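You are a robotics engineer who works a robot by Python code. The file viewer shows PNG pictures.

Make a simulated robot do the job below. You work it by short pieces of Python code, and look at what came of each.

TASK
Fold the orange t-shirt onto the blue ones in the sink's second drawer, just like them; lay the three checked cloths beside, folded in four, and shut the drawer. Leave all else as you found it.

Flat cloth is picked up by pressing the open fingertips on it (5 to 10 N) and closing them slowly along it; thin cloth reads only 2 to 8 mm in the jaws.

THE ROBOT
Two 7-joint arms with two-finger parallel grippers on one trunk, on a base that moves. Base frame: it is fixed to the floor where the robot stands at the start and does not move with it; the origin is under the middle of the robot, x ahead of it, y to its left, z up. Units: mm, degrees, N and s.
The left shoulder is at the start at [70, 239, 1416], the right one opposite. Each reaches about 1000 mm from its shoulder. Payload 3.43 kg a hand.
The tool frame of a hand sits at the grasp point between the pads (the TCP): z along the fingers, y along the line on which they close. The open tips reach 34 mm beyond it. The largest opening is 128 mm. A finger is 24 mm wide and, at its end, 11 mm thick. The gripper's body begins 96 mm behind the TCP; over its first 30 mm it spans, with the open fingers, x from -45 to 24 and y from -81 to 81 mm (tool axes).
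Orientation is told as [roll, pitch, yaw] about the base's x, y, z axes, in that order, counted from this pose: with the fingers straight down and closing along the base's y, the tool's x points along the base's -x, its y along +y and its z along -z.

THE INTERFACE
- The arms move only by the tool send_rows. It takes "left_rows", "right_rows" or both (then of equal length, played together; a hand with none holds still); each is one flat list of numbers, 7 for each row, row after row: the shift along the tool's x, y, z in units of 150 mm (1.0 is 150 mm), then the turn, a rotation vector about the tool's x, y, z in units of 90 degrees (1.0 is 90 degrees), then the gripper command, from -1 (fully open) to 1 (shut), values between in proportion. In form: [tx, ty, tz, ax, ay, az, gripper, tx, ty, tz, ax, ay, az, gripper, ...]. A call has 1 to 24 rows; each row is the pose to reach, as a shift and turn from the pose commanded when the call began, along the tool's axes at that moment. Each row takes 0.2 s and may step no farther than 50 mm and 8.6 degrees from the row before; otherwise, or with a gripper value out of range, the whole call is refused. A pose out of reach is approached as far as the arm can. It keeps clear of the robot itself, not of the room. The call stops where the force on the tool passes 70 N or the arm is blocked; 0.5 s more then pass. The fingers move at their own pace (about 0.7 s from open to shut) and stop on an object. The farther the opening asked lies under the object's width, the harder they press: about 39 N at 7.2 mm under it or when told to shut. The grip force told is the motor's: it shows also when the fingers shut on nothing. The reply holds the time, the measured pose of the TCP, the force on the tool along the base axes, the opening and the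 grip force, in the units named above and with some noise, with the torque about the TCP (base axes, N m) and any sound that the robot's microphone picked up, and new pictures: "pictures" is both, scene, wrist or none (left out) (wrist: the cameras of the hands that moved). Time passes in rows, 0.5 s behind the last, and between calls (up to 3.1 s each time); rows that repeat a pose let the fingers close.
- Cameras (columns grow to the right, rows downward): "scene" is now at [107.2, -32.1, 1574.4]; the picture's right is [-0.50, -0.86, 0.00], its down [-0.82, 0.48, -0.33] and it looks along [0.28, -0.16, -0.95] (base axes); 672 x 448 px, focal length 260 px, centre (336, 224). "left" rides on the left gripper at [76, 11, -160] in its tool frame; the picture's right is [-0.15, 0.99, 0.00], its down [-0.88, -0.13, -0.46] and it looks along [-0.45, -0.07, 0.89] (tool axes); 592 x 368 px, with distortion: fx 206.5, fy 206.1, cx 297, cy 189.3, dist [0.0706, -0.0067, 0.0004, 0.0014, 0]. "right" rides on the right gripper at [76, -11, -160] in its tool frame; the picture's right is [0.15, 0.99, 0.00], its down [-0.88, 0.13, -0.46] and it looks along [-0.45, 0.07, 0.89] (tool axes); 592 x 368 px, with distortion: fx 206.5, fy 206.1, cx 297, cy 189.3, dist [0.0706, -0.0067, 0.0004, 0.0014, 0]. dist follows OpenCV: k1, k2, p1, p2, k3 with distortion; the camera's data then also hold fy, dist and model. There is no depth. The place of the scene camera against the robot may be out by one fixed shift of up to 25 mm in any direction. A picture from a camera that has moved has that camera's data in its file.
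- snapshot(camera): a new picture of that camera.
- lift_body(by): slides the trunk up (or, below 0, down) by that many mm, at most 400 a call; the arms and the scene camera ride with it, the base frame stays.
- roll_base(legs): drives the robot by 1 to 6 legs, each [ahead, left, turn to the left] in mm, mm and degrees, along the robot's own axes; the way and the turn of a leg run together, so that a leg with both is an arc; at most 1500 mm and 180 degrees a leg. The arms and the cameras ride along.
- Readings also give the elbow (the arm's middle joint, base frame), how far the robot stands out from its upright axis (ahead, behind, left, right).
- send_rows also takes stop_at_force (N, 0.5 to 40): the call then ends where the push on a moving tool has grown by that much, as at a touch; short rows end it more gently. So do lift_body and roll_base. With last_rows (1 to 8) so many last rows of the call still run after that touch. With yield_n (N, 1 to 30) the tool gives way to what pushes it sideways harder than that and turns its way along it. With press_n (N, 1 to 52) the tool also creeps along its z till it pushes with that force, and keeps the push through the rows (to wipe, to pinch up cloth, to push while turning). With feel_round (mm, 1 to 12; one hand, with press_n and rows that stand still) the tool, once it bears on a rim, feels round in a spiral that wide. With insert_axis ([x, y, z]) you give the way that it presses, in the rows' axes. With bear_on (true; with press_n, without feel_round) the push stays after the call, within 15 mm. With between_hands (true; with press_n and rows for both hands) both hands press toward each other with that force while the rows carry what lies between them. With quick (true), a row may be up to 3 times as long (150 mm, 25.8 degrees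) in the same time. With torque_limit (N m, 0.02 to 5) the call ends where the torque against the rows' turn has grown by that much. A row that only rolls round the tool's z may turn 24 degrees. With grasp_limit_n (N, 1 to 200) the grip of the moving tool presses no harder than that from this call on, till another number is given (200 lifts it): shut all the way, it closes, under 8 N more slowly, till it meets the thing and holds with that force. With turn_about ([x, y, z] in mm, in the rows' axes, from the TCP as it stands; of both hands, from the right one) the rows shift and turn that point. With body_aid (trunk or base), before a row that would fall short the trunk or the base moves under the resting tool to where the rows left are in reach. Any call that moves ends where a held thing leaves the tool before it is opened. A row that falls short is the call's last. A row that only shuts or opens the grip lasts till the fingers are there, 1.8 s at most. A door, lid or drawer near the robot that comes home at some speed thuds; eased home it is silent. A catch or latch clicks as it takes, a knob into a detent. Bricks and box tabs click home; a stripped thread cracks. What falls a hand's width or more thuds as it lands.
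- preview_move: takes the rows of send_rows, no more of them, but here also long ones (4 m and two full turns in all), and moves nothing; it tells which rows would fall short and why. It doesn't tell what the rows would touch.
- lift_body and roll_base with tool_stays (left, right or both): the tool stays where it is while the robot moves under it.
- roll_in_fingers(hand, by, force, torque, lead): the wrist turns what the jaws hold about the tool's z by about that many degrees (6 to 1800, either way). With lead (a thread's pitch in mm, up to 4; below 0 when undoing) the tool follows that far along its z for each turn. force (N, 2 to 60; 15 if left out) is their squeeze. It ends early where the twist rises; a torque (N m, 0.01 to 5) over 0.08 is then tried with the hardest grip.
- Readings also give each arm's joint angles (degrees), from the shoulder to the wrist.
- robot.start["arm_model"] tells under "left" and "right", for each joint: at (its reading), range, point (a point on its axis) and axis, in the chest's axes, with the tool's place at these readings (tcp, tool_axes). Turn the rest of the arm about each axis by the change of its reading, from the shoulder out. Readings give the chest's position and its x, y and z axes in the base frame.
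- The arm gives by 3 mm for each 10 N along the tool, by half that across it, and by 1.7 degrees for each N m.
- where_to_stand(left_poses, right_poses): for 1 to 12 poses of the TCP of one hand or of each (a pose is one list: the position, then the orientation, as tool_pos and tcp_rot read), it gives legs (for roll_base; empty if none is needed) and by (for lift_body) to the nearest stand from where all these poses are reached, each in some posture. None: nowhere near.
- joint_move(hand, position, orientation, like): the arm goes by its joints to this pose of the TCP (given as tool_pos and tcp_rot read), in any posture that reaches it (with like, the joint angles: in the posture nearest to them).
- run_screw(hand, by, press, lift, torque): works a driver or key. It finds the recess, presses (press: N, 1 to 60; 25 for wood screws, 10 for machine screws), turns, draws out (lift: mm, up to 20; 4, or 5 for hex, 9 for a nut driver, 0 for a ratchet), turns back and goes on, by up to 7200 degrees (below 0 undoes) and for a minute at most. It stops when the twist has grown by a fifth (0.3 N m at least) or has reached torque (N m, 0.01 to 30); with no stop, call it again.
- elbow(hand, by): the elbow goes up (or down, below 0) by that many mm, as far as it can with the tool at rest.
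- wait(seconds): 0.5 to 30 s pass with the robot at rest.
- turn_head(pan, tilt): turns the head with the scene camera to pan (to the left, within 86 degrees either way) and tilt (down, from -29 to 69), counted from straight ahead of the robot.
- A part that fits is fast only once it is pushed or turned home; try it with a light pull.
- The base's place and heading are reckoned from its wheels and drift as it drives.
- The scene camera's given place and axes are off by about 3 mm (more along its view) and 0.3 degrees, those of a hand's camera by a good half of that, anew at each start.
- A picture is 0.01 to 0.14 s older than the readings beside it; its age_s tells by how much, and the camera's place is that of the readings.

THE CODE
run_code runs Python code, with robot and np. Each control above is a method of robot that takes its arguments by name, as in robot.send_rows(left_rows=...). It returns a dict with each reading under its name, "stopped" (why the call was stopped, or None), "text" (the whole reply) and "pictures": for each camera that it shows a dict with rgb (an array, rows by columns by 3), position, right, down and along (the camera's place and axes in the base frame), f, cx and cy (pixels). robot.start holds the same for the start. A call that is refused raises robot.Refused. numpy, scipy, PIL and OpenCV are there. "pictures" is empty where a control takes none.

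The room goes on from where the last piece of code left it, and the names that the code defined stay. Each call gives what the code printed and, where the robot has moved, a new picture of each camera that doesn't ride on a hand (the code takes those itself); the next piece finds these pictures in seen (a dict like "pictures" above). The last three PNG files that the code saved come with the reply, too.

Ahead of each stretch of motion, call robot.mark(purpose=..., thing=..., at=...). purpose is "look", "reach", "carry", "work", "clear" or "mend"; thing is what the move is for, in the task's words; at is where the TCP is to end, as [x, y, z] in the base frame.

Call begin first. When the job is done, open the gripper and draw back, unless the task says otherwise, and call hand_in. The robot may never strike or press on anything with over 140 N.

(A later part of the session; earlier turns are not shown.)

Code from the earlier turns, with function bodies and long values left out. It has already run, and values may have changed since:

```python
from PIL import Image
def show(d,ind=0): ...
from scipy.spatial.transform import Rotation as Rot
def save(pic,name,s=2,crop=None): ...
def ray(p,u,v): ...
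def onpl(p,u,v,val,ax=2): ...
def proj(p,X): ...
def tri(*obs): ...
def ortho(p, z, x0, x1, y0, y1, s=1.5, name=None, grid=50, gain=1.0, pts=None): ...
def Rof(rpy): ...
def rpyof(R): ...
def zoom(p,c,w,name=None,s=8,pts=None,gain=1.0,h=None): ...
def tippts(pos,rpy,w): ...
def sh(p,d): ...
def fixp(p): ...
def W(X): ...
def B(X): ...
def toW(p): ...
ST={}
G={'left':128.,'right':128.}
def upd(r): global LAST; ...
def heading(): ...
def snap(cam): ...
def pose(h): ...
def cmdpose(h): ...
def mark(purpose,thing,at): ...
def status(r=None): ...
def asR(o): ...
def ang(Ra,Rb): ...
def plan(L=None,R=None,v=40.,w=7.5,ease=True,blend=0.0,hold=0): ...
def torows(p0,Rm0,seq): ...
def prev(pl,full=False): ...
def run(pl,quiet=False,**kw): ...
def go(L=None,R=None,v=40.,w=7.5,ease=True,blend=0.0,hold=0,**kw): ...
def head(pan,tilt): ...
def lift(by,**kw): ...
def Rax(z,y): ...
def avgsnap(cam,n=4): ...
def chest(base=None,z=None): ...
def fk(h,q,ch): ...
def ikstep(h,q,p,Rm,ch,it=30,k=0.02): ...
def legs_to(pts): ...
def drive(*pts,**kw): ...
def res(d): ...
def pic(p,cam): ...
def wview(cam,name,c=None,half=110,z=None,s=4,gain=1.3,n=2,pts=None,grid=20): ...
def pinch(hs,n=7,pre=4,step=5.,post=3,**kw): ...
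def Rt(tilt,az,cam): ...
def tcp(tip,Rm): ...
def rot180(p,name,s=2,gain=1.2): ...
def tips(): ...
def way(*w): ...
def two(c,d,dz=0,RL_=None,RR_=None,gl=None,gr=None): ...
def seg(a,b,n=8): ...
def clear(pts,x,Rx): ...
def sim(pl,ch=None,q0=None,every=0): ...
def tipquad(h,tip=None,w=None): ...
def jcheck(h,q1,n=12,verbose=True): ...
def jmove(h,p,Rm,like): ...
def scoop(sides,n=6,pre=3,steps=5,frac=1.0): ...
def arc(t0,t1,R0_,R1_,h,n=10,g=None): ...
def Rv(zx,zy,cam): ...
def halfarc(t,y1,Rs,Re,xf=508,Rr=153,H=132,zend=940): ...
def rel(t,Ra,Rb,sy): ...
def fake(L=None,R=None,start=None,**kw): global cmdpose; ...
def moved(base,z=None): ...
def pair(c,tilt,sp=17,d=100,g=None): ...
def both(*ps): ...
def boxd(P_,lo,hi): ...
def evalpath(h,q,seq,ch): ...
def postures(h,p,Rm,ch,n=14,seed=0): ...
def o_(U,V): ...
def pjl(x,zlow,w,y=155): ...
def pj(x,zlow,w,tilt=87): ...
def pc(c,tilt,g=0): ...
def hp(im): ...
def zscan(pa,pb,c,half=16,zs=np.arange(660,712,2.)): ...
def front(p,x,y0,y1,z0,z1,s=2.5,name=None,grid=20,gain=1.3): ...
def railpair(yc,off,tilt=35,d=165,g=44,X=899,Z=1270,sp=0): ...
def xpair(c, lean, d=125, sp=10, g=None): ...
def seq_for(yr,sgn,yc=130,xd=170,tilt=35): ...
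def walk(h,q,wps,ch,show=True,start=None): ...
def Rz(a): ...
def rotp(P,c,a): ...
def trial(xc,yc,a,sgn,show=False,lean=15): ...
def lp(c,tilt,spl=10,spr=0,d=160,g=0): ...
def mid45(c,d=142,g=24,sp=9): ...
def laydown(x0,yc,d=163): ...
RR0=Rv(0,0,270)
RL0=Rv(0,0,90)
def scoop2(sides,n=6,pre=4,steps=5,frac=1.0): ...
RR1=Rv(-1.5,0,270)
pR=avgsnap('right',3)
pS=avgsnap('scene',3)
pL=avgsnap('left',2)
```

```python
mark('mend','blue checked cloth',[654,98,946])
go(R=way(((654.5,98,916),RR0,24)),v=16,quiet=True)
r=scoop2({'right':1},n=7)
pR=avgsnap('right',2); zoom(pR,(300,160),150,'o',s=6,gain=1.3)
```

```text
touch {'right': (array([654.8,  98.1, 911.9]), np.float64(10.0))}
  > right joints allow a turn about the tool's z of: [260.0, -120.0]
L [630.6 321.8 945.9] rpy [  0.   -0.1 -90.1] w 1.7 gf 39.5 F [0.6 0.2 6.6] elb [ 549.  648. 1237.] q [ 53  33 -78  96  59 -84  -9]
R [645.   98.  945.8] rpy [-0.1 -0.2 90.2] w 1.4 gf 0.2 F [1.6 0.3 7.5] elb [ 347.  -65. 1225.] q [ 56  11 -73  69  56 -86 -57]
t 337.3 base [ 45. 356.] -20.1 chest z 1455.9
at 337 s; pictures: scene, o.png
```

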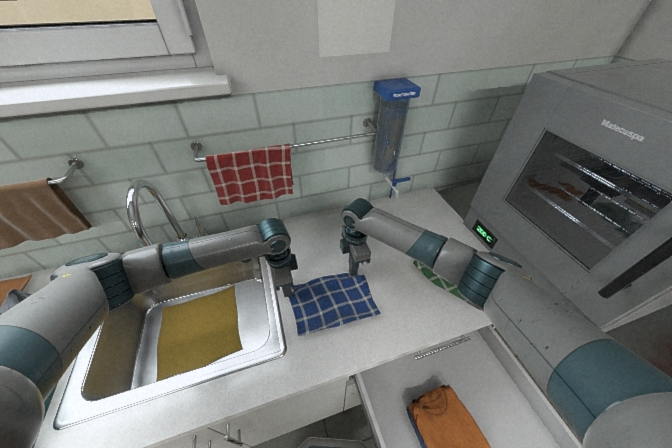

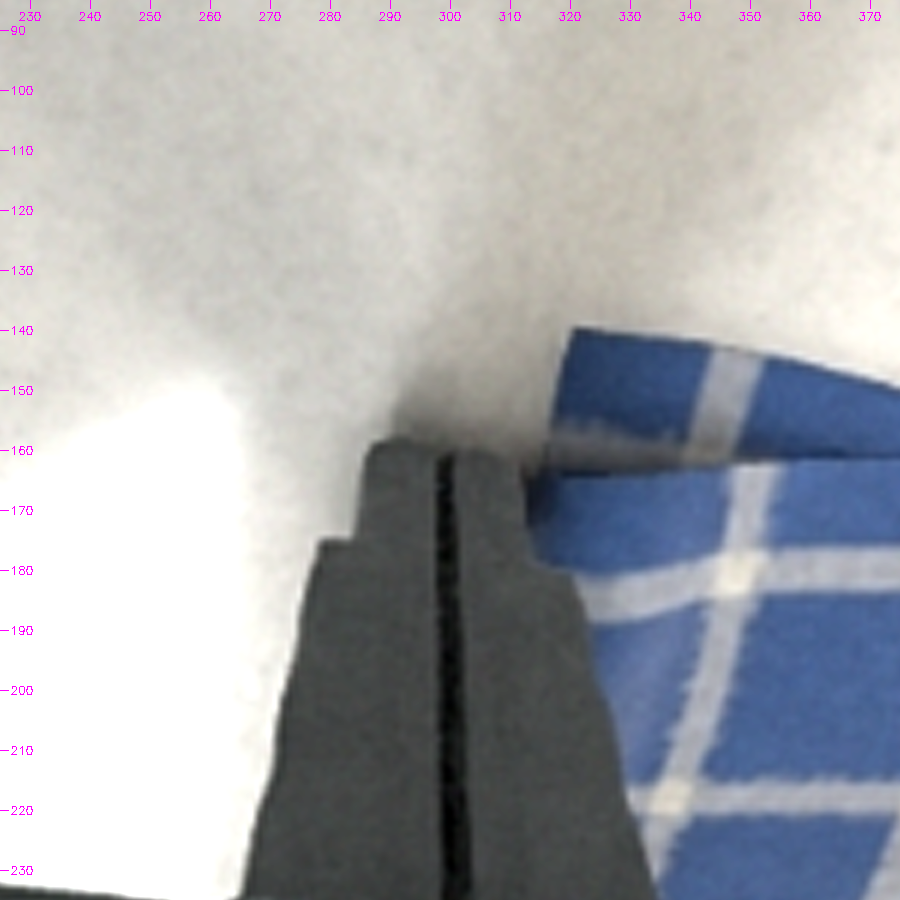

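```python
r=robot.snapshot(camera='right'); print([k for k in r.keys()]); print(r['text'][:600])
pR=avgsnap('right',3); pS=avgsnap('scene',4)
Image.fromarray(np.hstack([ortho(pR,913,540,700,30,190,s=4,grid=20,gain=1.5),ortho(pS,913,540,700,30,190,s=4,grid=20,gain=1.3)])).save('z.png')
zoom(pR,(305,180),60,'o',s=14,gain=2.6)
```

```text
['stopped', 'text', 'taken', 'pictures']
taken
at 337 s; pictures: z.png, o.png
```

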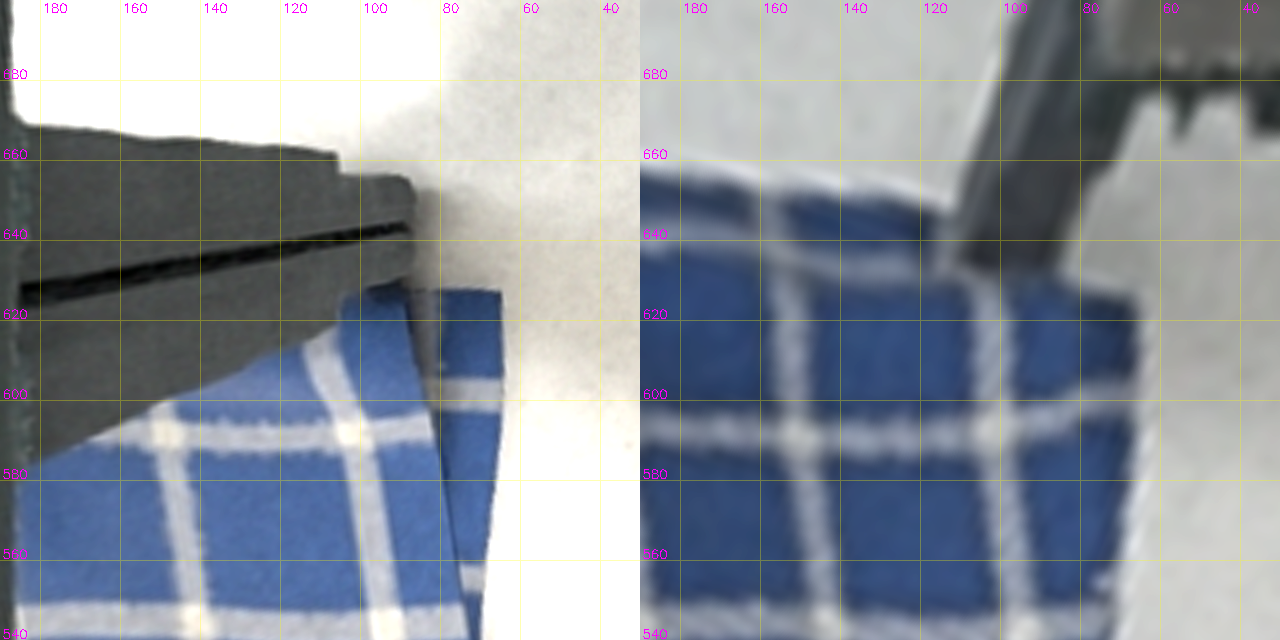

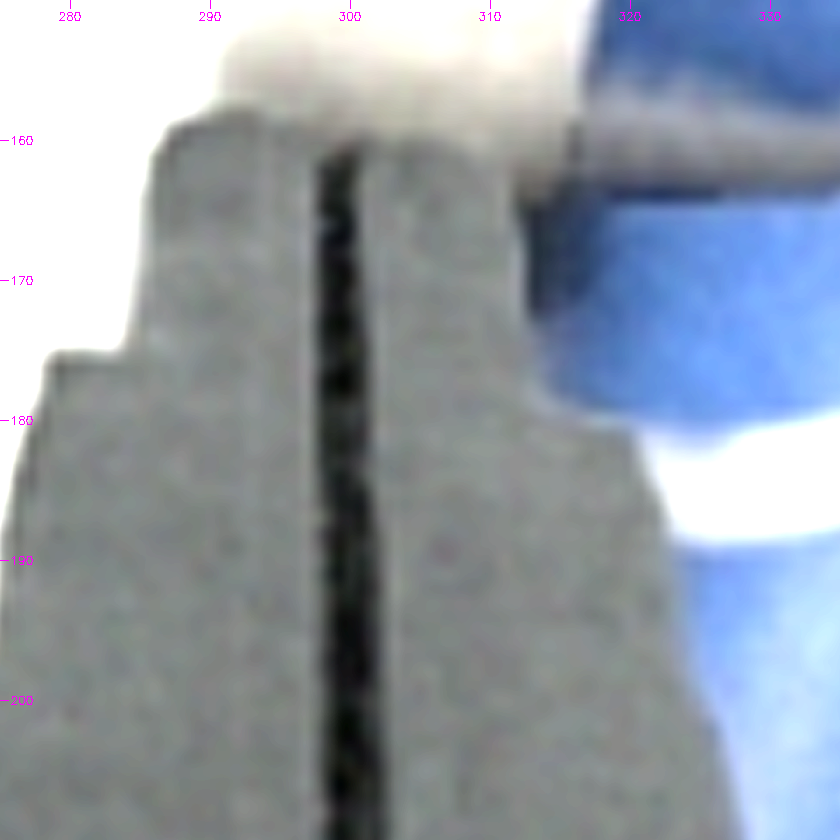

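```python
mark('work','blue checked cloth',[638,97,968])
r=go(L=way(((626,321,934),RL0,0)),R=way(((638,97,934),RR0,0)),v=14)
pR=avgsnap('right',2); pL=avgsnap('left',2)
Image.fromarray(np.hstack([zoom(pL,(285,160),130,None,s=5.5,gain=1.4),zoom(pR,(310,160),130,None,s=5.5,gain=1.4)])).save('o.png')
```

```text
> left joints allow a turn about the tool's z of: [170.0, -210.0]
  > right joints allow a turn about the tool's z of: [260.0, -120.0]
L [627.  322.  967.2] rpy [  0.    0.1 -90. ] w 1.7 gf 38.9 F [-0.6 -0.1 -1.3] elb [ 553.  651. 1245.] q [ 54  34 -78  99  60 -86  -7]
R [637.1  97.4 966.6] rpy [ 0.3 -0.2 89.7] w 0.0 gf 30.4 F [ 0.1 -0.1 -0.4] elb [ 344.  -76. 1230.] q [ 56  13 -72  73  56 -89 -54]
t 338.5 base [ 45. 356.] -20.1 chest z 1455.8
at 339 s; pictures: scene, o.png
```

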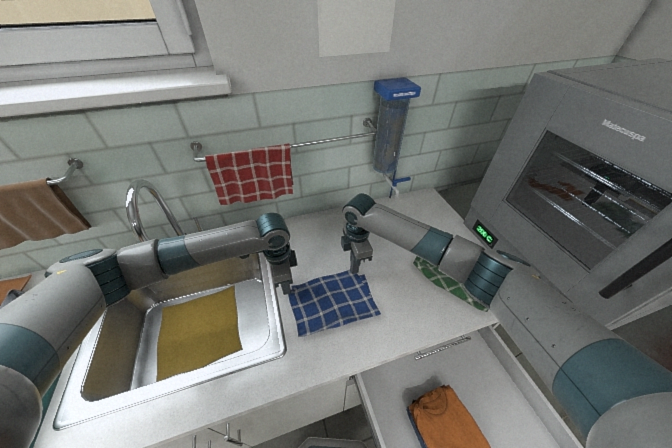

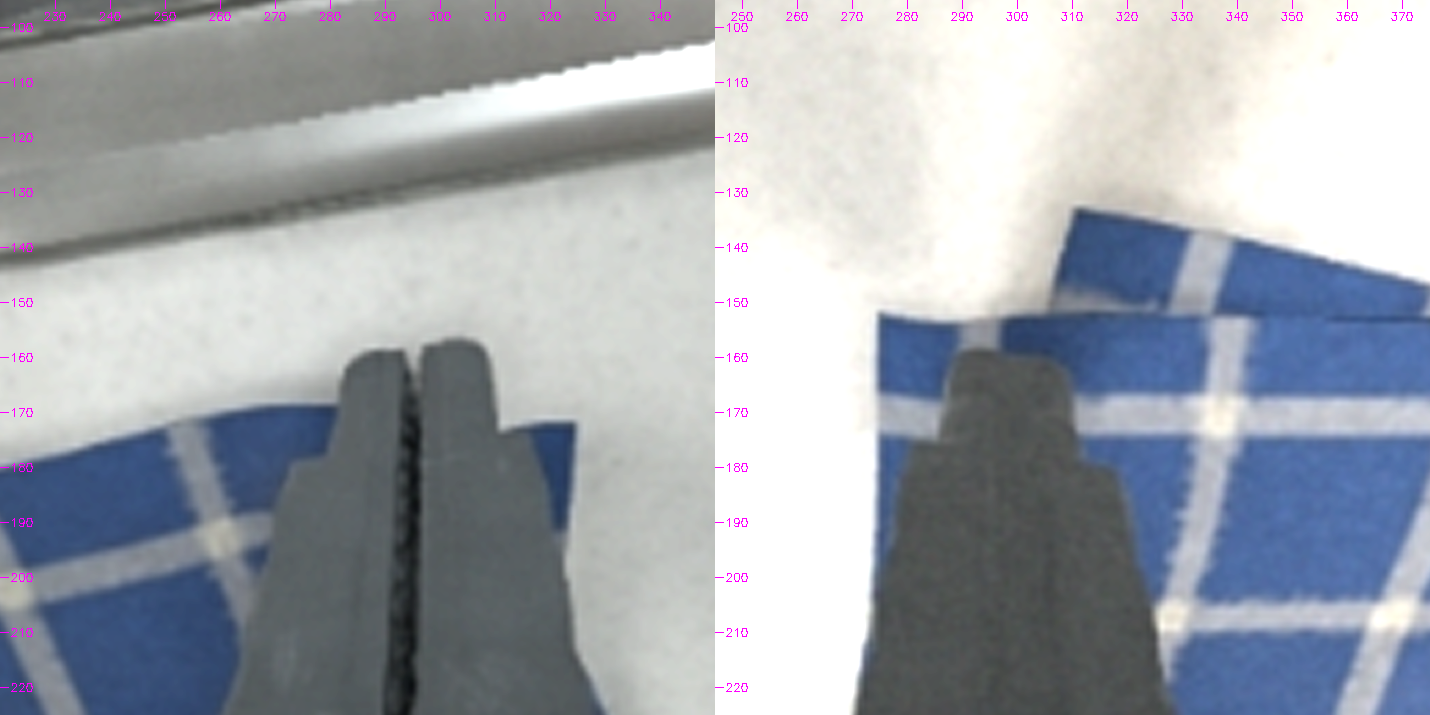

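```python
RRy=Rv(0,0,180)
Image.fromarray(ortho(pR,913,580,700,30,150,s=5,grid=20,gain=1.3)).save('z0.png')
mark('mend','blue checked cloth',[649,101,946])
pl=plan(R=way(((648,101,940),RRy,40)),v=20,w=8.4); prev(pl); run(pl,quiet=True)
pR=avgsnap('right',3); ortho(pR,913,580,700,40,170,s=5,grid=20,gain=1.4,name='z',pts=tipquad('right'))
```

```text
every row is in reach
at 342 s; pictures: scene, z0.png, z.png
```

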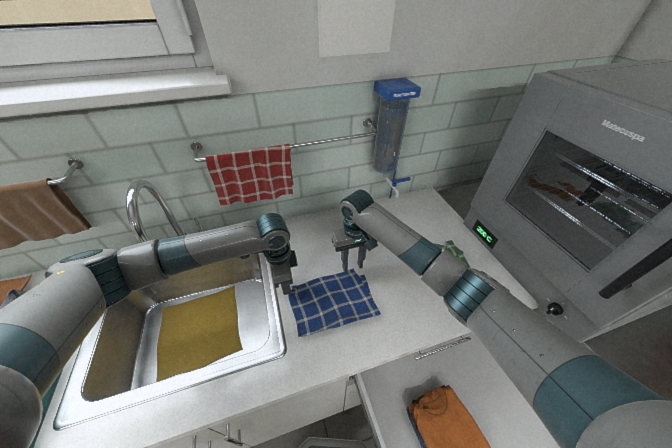

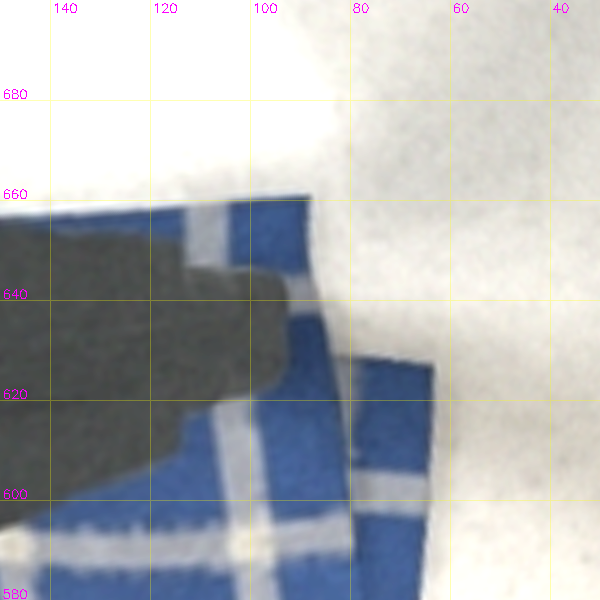

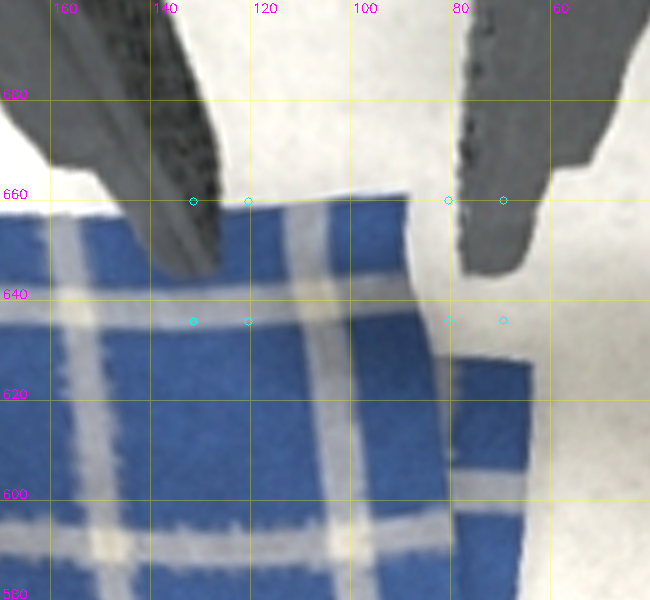

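```python
go(R=way(((650,101,916),RRy,40)),v=16,quiet=True)
r=scoop2({'right':1},n=7,steps=6)
pR=avgsnap('right',2); zoom(pR,(300,160),130,'o',s=6,gain=1.5)
```

```text
touch {'right': (array([650.3, 101.4, 911.8]), np.float64(8.6))}
  > right joints allow a turn about the tool's z of: [170.0, -210.0]
L [626.4 321.9 967.2] rpy [  0.    0.1 -90. ] w 1.7 gf 38.8 F [-0.3 -0.6 -0.8] elb [ 553.  651. 1245.] q [ 54  34 -78  99  60 -86  -7]
R [650.9 119.8 946. ] rpy [-0.3 -0.1 -0. ] w 6.1 gf 7.7 F [-0.2 -1.8  6.7] elb [ 337.  -15. 1185.] q [ 48   5 -57  67  41 -94  28]
t 345.4 base [ 45. 356.] -20.1 chest z 1456.4
at 346 s; pictures: scene, o.png
```

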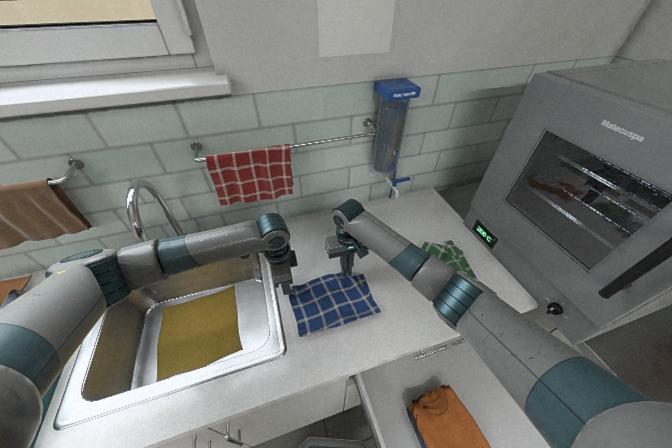

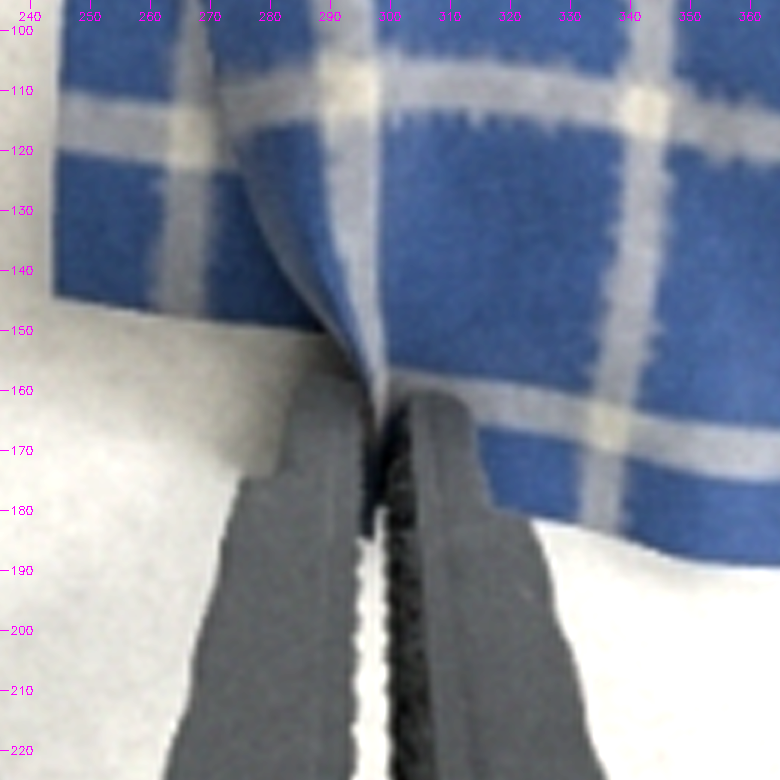

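```python
CL=onpl(pL,324.5,172,912); CR=onpl(pR,243.8,144.5,912); print(CL.round(1),CR.round(1))
v_=(CL-CR); v_[2]=0; Wd=np.linalg.norm(v_); v_/=Wd; u_=np.array([v_[1],-v_[0],0]); az=np.degrees(np.arctan2(u_[1],u_[0])); print(Wd,az)
TL=CL-19*u_-3*v_; TR=CR+31*v_-9*u_
def P_(T,du,z): t=T+du*u_; t[2]=z; return t
def RLa(l,k=1,s=0): return Rz(az*k)@Rv(l,s,90)
def RRa(l,k=1): return Rz(az*k)@Rv(l,0,180)
prof=[(-55,1000,6,.5,-4),(-112,1036,10,.8,-8),(-152,1034,10,1,-8),(-95,1026,0,1,-7),(-38,978,-10,1,-3),(-2,926,-16,1,0)]
Lw=way(*[(P_(TL,du,z),RLa(l,k,s),0) for du,z,l,k,s in prof])
Rw_=way(*[(P_(TR,du*1.05+(14 if i==0 else 0),z+(4 if 0<i<5 else 0)),RRa(l,k),0) for i,(du,z,l,k,s) in enumerate(prof)])
pl=plan(L=Lw,R=Rw_,v=26,blend=0.8); sim(pl); r=prev(pl)
if 'every row is in reach' in r['text']:
    mark('work','blue checked cloth',Rw_[-1][0]); run(pl)
    pL=avgsnap('left',2); pR=avgsnap('right',2); pS=avgsnap('scene',3)
    Image.fromarray(np.hstack([ortho(p,914,440,700,40,350,s=1.7,grid=50,gain=1.3) for p in(pS,pL,pR)])).save('o.png')
```

```text
[656.9 305.9 912. ] [632.3  66.2 912. ]
240.96613046575598 -5.882534092962662
l 18 [645. 304. 959.] err 0 0 elb [ 568.  598. 1250.] sw 638 [ 58  27 -77  78  77 -89 -27]
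  max err 0 clear {'tap': 82, 'counter': 103}
r 18 [634.  97. 959.] err 0 0 elb [ 372.    7. 1218.] sw 722 [  54    0  -54   50   47 -103   25]
  max err 0 clear {}
  arm-arm axis dist 149
every row is in reach
  > left joints allow a turn about the tool's z of: [140.0, -210.0]
  > right joints allow a turn about the tool's z of: [150.0, -200.0]
L [644.8 304.  959. ] rpy [-15.8   0.  -95.6] w 1.7 gf 39.0 F [-0.2  0.4  0.2] elb [ 564.  601. 1248.] q [ 57  28 -76  79  76 -90 -26]
R [632.6  97.8 957.7] rpy [ 0.  15.7 -5.6] w 2.0 gf 39.0 F [-0.7  0.  -0.1] elb [ 381.  -26. 1251.] q [ 60   5 -73  53  66 -95  31]
t 350.0 base [ 45. 356.] -20.1 chest z 1456.5
at 350 s; pictures: scene, o.png
```

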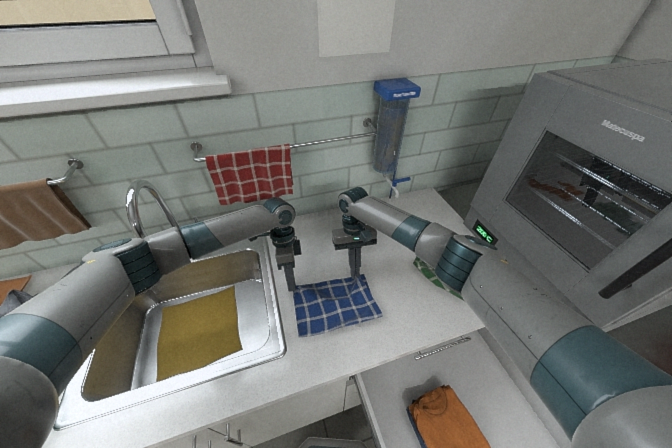

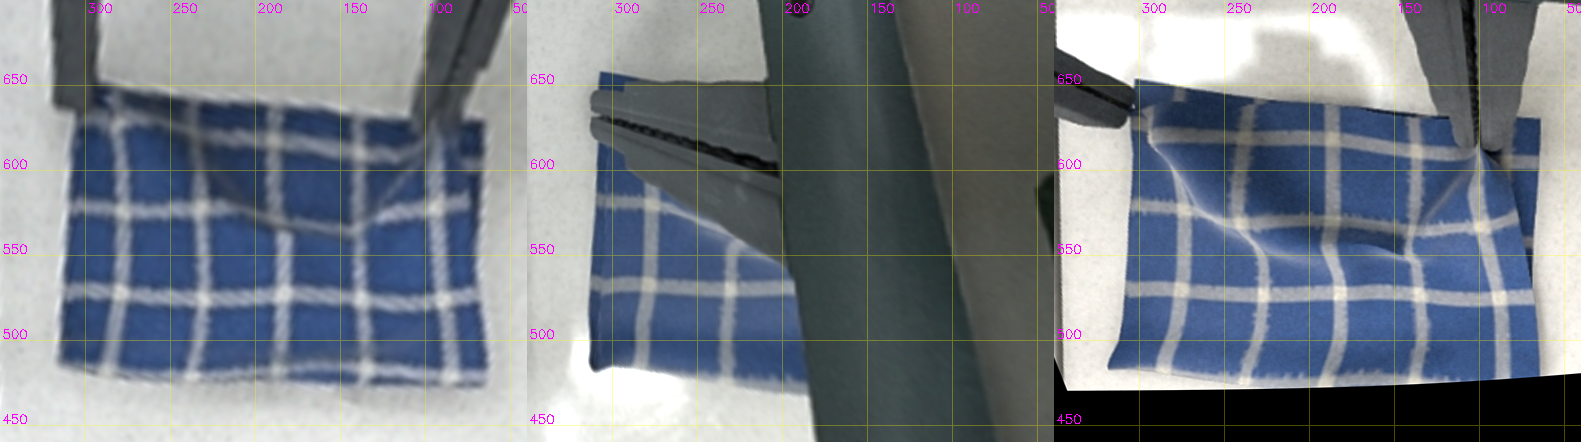

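```python
zoom(pS,(337,300),110,'z',s=9,gain=1.4,h=80); zoom(pR,(370,110),300,'o',s=4,gain=1.4,h=200); zoom(pL,(260,200),200,'l',s=4,gain=1.4,h=180)
```

```text
at 350 s; pictures: z.png, o.png, l.png
```

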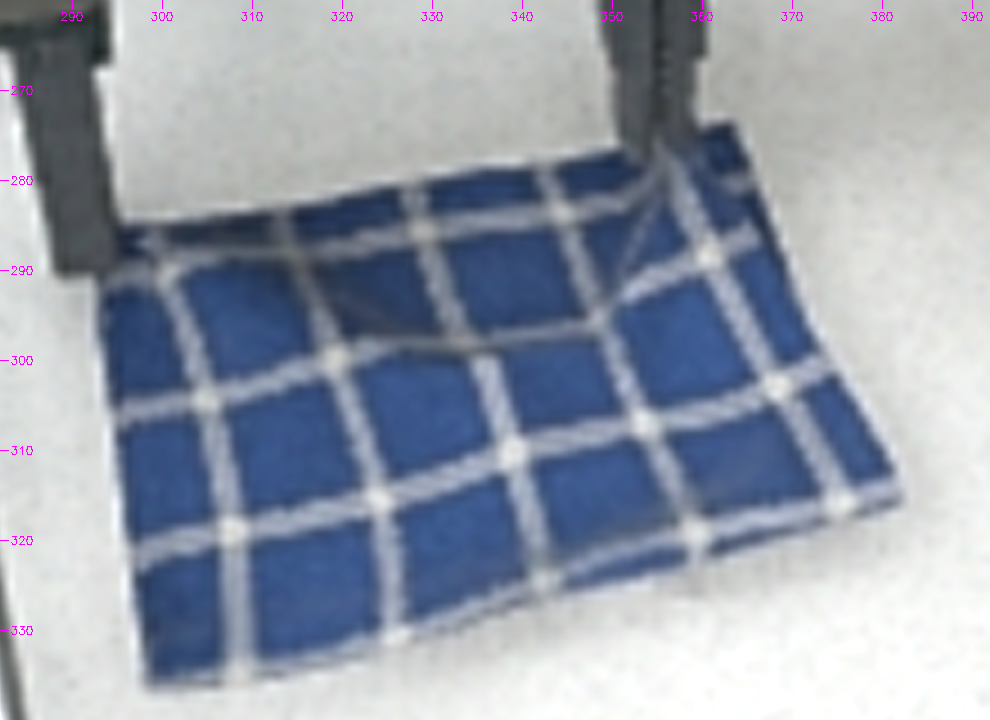

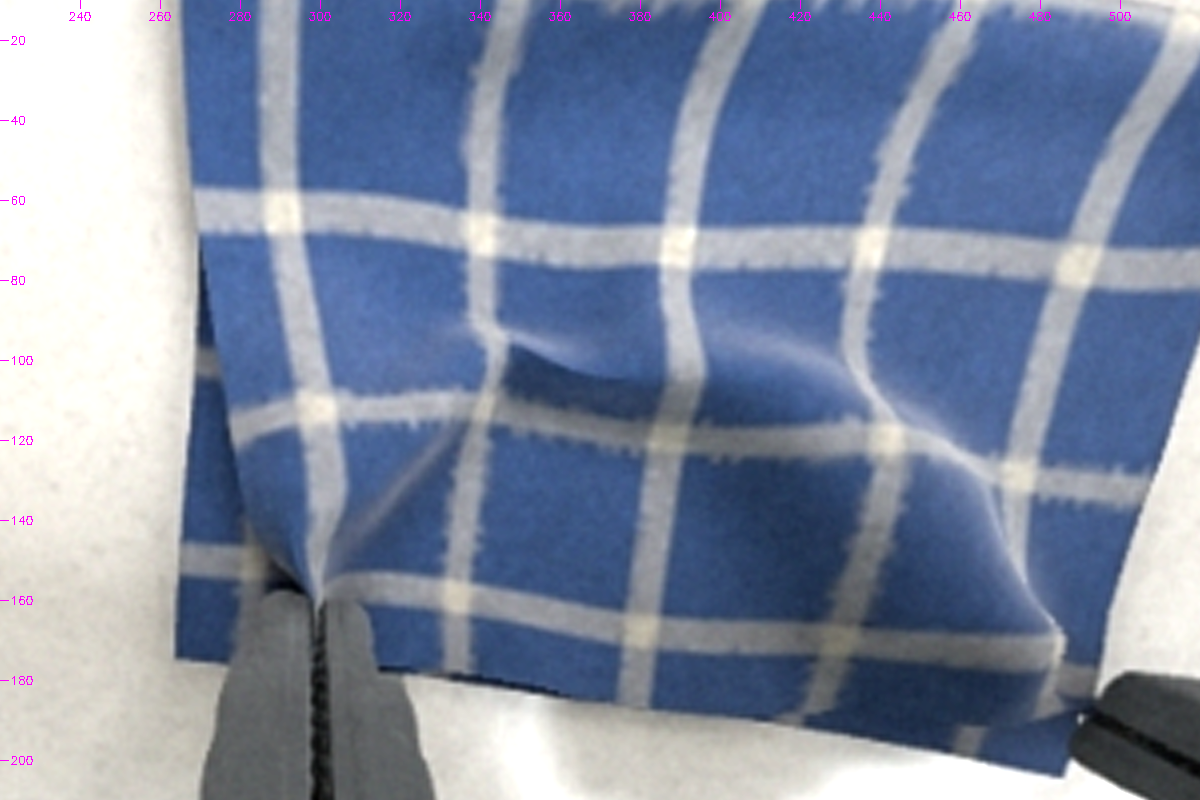

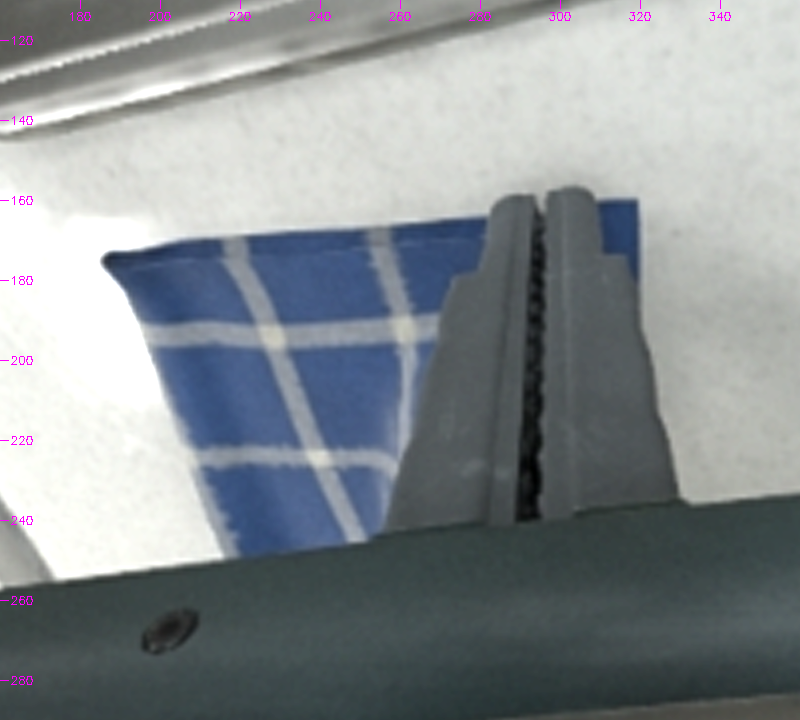

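```python
def sidepair(Pf,Pn,az,lean,z,g,sp=0):
    # Pf, Pn: tip centres (x,y) of the left (far) and right (near) hand; lean toward the cloth's +v
    o=[]
    for P,sx in((Pf,1),(Pn,-1)):
        Rm=Rz(az)@Rot.from_euler('x',lean,degrees=True).as_matrix()@Rv(-sx*sp,0,0 if sx>0 else 180)
        o.append((tcp([P[0],P[1],z],Rm),Rm,g))
    return o
tl,tr=tips(); Rl=pose('left')[1]; Rr=pose('right')[1]
a=way((tl+16*u_+[0,0,-2],Rl,24),(tr+5*u_-17*v_+[0,0,-2],Rr,36))
b=way((tl+24*u_+[0,0,32],RLa(-6),30),(tr+8*u_-20*v_+[0,0,34],RRa(-8),38))
c=way(((650,303,985),Rv(0,0,45),36),((540,175,990),Rv(6,0,175),38))
d=sidepair((640,294),(505,302),-4,-2.2,958,38)
pl=plan(**both(a,b,c,d),v=[7,22,30,30],blend=0.7); sim(pl); r=prev(pl)
if 'every row is in reach' in r['text']:
    mark('reach','blue checked cloth',d[1][0]); run(pl)
    pL=avgsnap('left',3); pR=avgsnap('right',3); pS=avgsnap('scene',4)
    ortho(pS,914,440,700,30,350,s=2.6,grid=20,gain=1.3,name='o')
    Image.fromarray(np.hstack([ortho(pL,913,570,700,240,360,s=5,grid=20,gain=1.4,pts=tipquad('left')),ortho(pR,913,450,580,240,360,s=5,grid=20,gain=1.3,pts=tipquad('right'))])).save('z.png')
```

```text
l 17 [640. 295. 992.] err 0 0 elb [ 585.  631. 1295.] sw 562 [ 65  33 -88  97  67 -79 -98]
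  max err 0 clear {'tap': 81, 'counter': 102}
r 17 [505. 303. 992.] err 0 0 elb [ 356.   11. 1194.] sw 566 [  52    1  -81   96   51 -101   72]
  max err 0 clear {}
  arm-arm axis dist 119
every row is in reach
  > left joints allow a turn about the tool's z of: [70.0, -300.0]
  > right joints allow a turn about the tool's z of: [110.0, -260.0]
L [640.5 295.1 992. ] rpy [  2.2  -0.3 175.7] w 36.7 gf 0.0 F [ 0.3 -0.2  0.7] elb [ 584.  632. 1298.] q [ 65  33 -89  97  68 -78 -99]
R [506.6 303.5 992.6] rpy [-2.3  0.3 -4.3] w 37.1 gf 0.0 F [-0.   0.2  0. ] elb [ 355.   12. 1193.] q [  52    1  -81   96   51 -102   72]
t 354.2 base [ 45. 356.] -20.1 chest z 1455.6
at 354 s; pictures: scene, o.png, z.png
```

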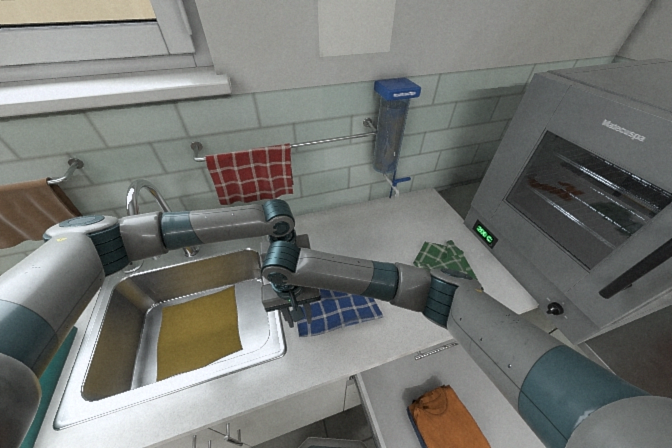

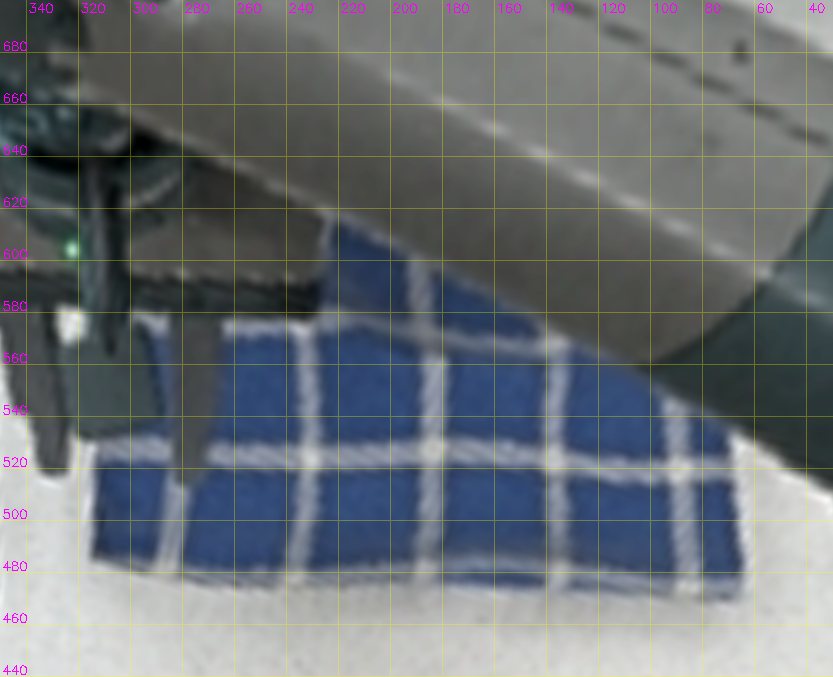

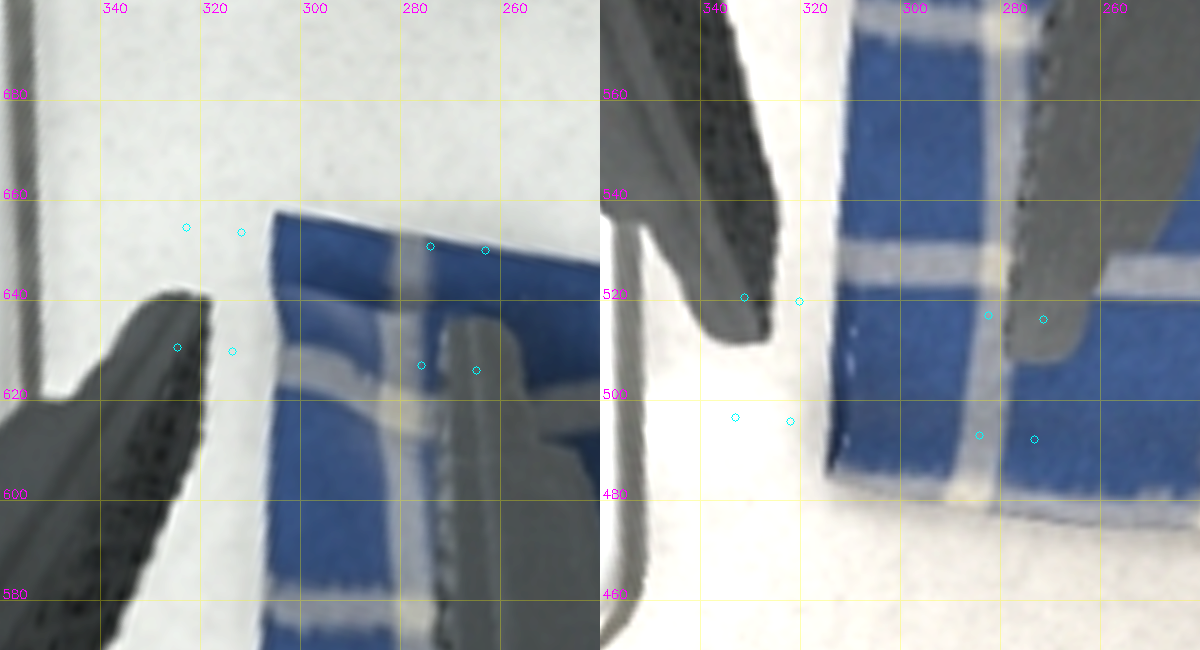

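```python
save(pL,'l',2.2,crop=(150,60,592,300)); save(pR,'r',2.2,crop=(20,60,460,300))
Image.fromarray(np.hstack([ortho(p,914,440,700,40,350,s=2.2,grid=50,gain=1.4) for p in(pL,pR)])).save('o.png')
```

```text
at 354 s; pictures: l.png, r.png, o.png
```

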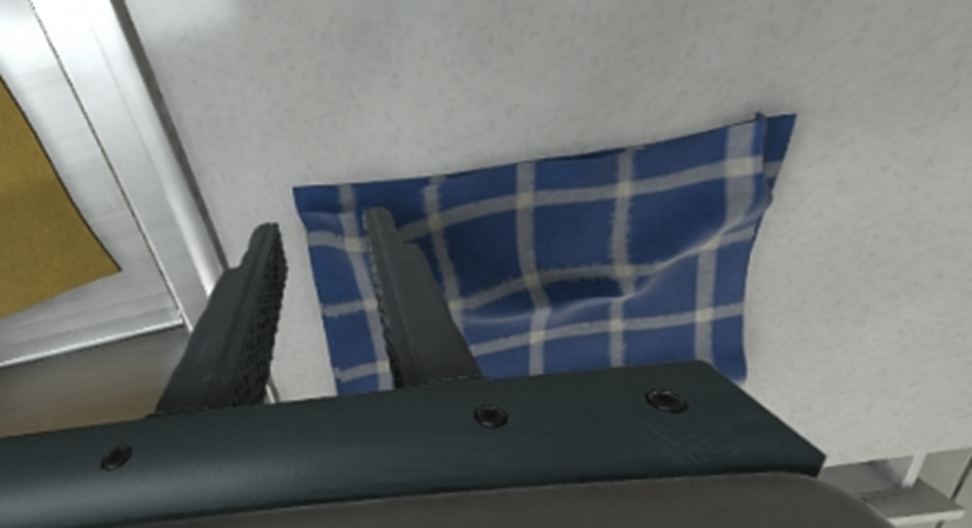

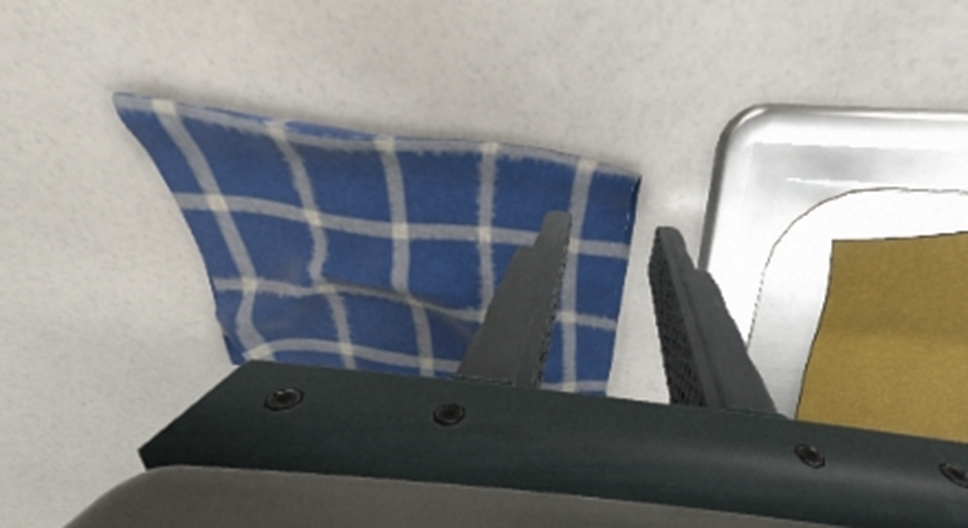

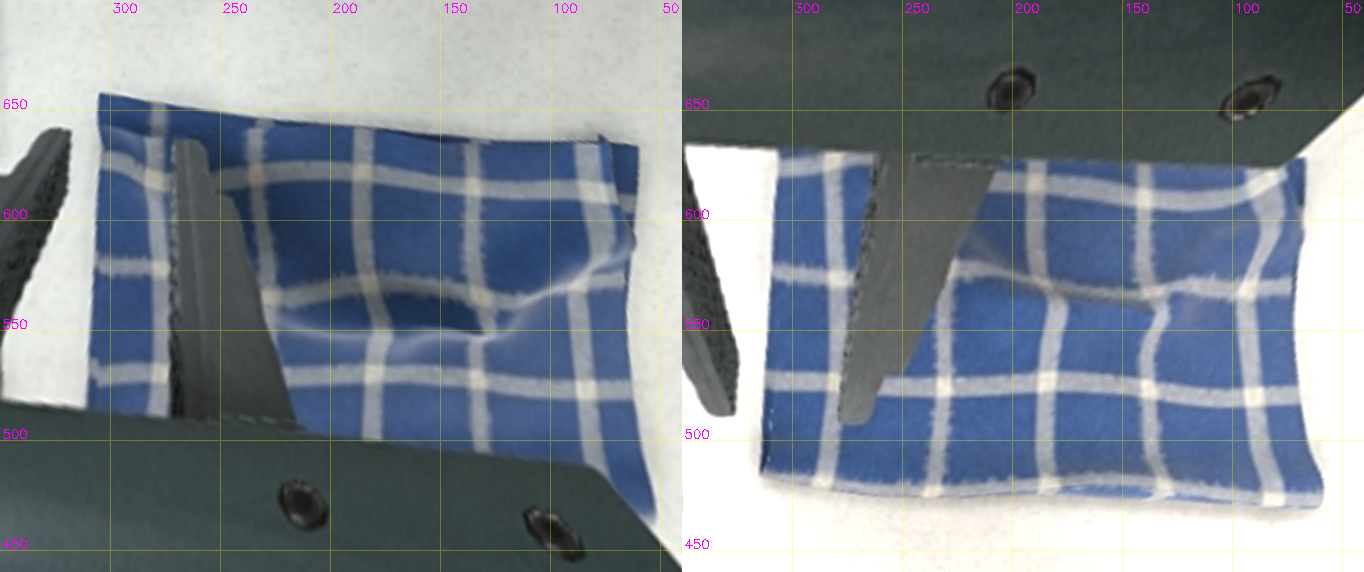

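```python
d=sidepair((631,292),(508,299),-3,-2.2,917,38)
pl=plan(**both(d),v=18); r=prev(pl); mark('reach','blue checked cloth',d[1][0]); run(pl,quiet=True)
print(pose('left')[1][:,1].round(2),pose('right')[1][:,1].round(2))
r=scoop2({'left':1,'right':-1},n=7,steps=6)
pL=avgsnap('left',2); pR=avgsnap('right',2)
Image.fromarray(np.hstack([zoom(pL,(295,150),130,None,s=5.5,gain=1.5),zoom(pR,(300,150),130,None,s=5.5,gain=1.3)])).save('o.png')
```

```text
every row is in reach
[-0.06 -1.    0.03] [ 0.05  1.   -0.04]
touch {'left': (array([631.5, 291.5, 911.8]), np.float64(9.7)), 'right': (array([508.2, 299.7, 911.5]), np.float64(9.0))}
  > left joints allow a turn about the tool's z of: [80.0, -170.0]
  > right joints allow a turn about the tool's z of: [130.0, -150.0]
L [630.1 276.3 946.6] rpy [2.000e+00 1.000e-01 1.773e+02] w 2.7 gf 39.4 F [-2.6  2.5  7.4] elb [ 575.  608. 1270.] q [ 62  29 -90  92  64 -76 -97]
R [507.4 284.4 946. ] rpy [-2.1 -0.4 -2.9] w 6.1 gf 5.4 F [0.9 2.3 6.5] elb [ 3.360e+02 -1.000e+00  1.177e+03] q [ 49   4 -83  93  48 -96  68]
t 358.8 base [ 45. 356.] -20.1 chest z 1455.7
at 359 s; pictures: scene, o.png
```

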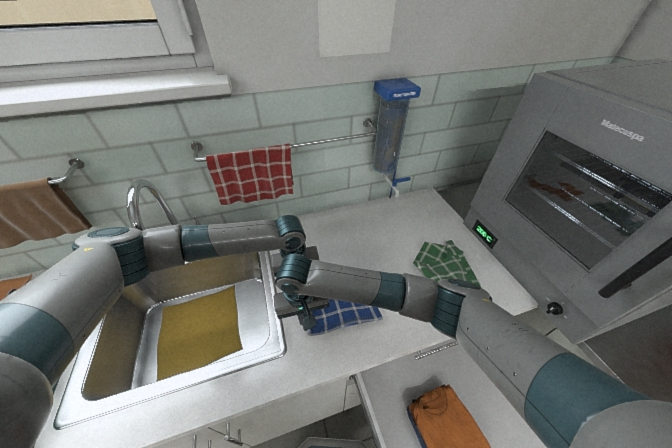

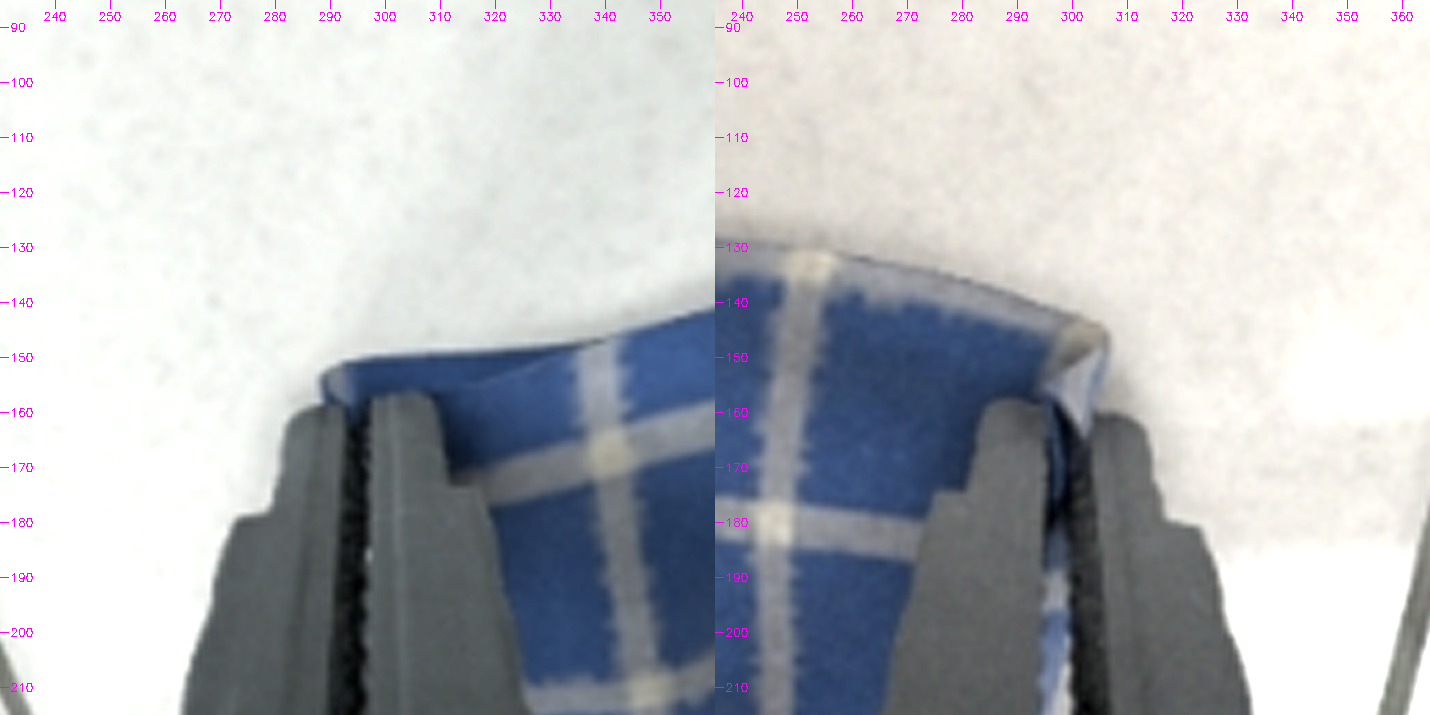

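```python
tl,tr=tips(); e=sidepair((612,93),(489,92),0,12,924,0,sp=4)
Lw=arc(tl,e[0][0]+34*e[0][1][:,2],pose('left')[1],e[0][1],70); Rw_=arc(tr,e[1][0]+34*e[1][1][:,2],pose('right')[1],e[1][1],70)
Lw=[(p,Rm,0) for p,Rm in Lw]; Rw_=[(p,Rm,0) for p,Rm in Rw_]
pl=plan(L=Lw,R=Rw_,v=24); sim(pl); r=prev(pl)
if 'every row is in reach' in r['text']:
    mark('work','blue checked cloth',Rw_[-1][0]); run(pl)
    pL=avgsnap('left',2); pR=avgsnap('right',2); pS=avgsnap('scene',3)
    Image.fromarray(np.hstack([ortho(p,915,440,680,20,230,s=2.4,grid=20,gain=1.4) for p in(pS,pL,pR)])).save('o.png')
```

```text
l 12 [614.  86. 957.] err 1 0 elb [ 522.  343. 1285.] sw 732 [  66   -8  -92   45   72  -88 -104]
  max err 1 clear {'tap': 80, 'counter': 109}
r 12 [487.  85. 957.] err 0 0 elb [ 213. -183. 1200.] sw 522 [ 45  33 -71 105  59 -80  45]
  max err 0 clear {'counter': 109}
  arm-arm axis dist 125
every row is in reach
  > left joints allow a turn about the tool's z of: [70.0, -290.0]
  > right joints allow a turn about the tool's z of: [160.0, -230.0]
L [613.1  84.8 957. ] rpy [ -12.1   -3.8 -179.3] w 2.7 gf 38.7 F [ 0.2 -0.3 -0.5] elb [ 525.  348. 1282.] q [  66   -7  -90   48   71  -88 -102]
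R [486.3  83.  956. ] rpy [12.2 -3.6 -1.1] w 3.1 gf 38.5 F [-0.6  0.1  1.4] elb [ 211. -184. 1199.] q [ 45  34 -71 106  58 -80  45]
t 363.0 base [ 45. 356.] -20.1 chest z 1455.9
at 363 s; pictures: scene, o.png
```

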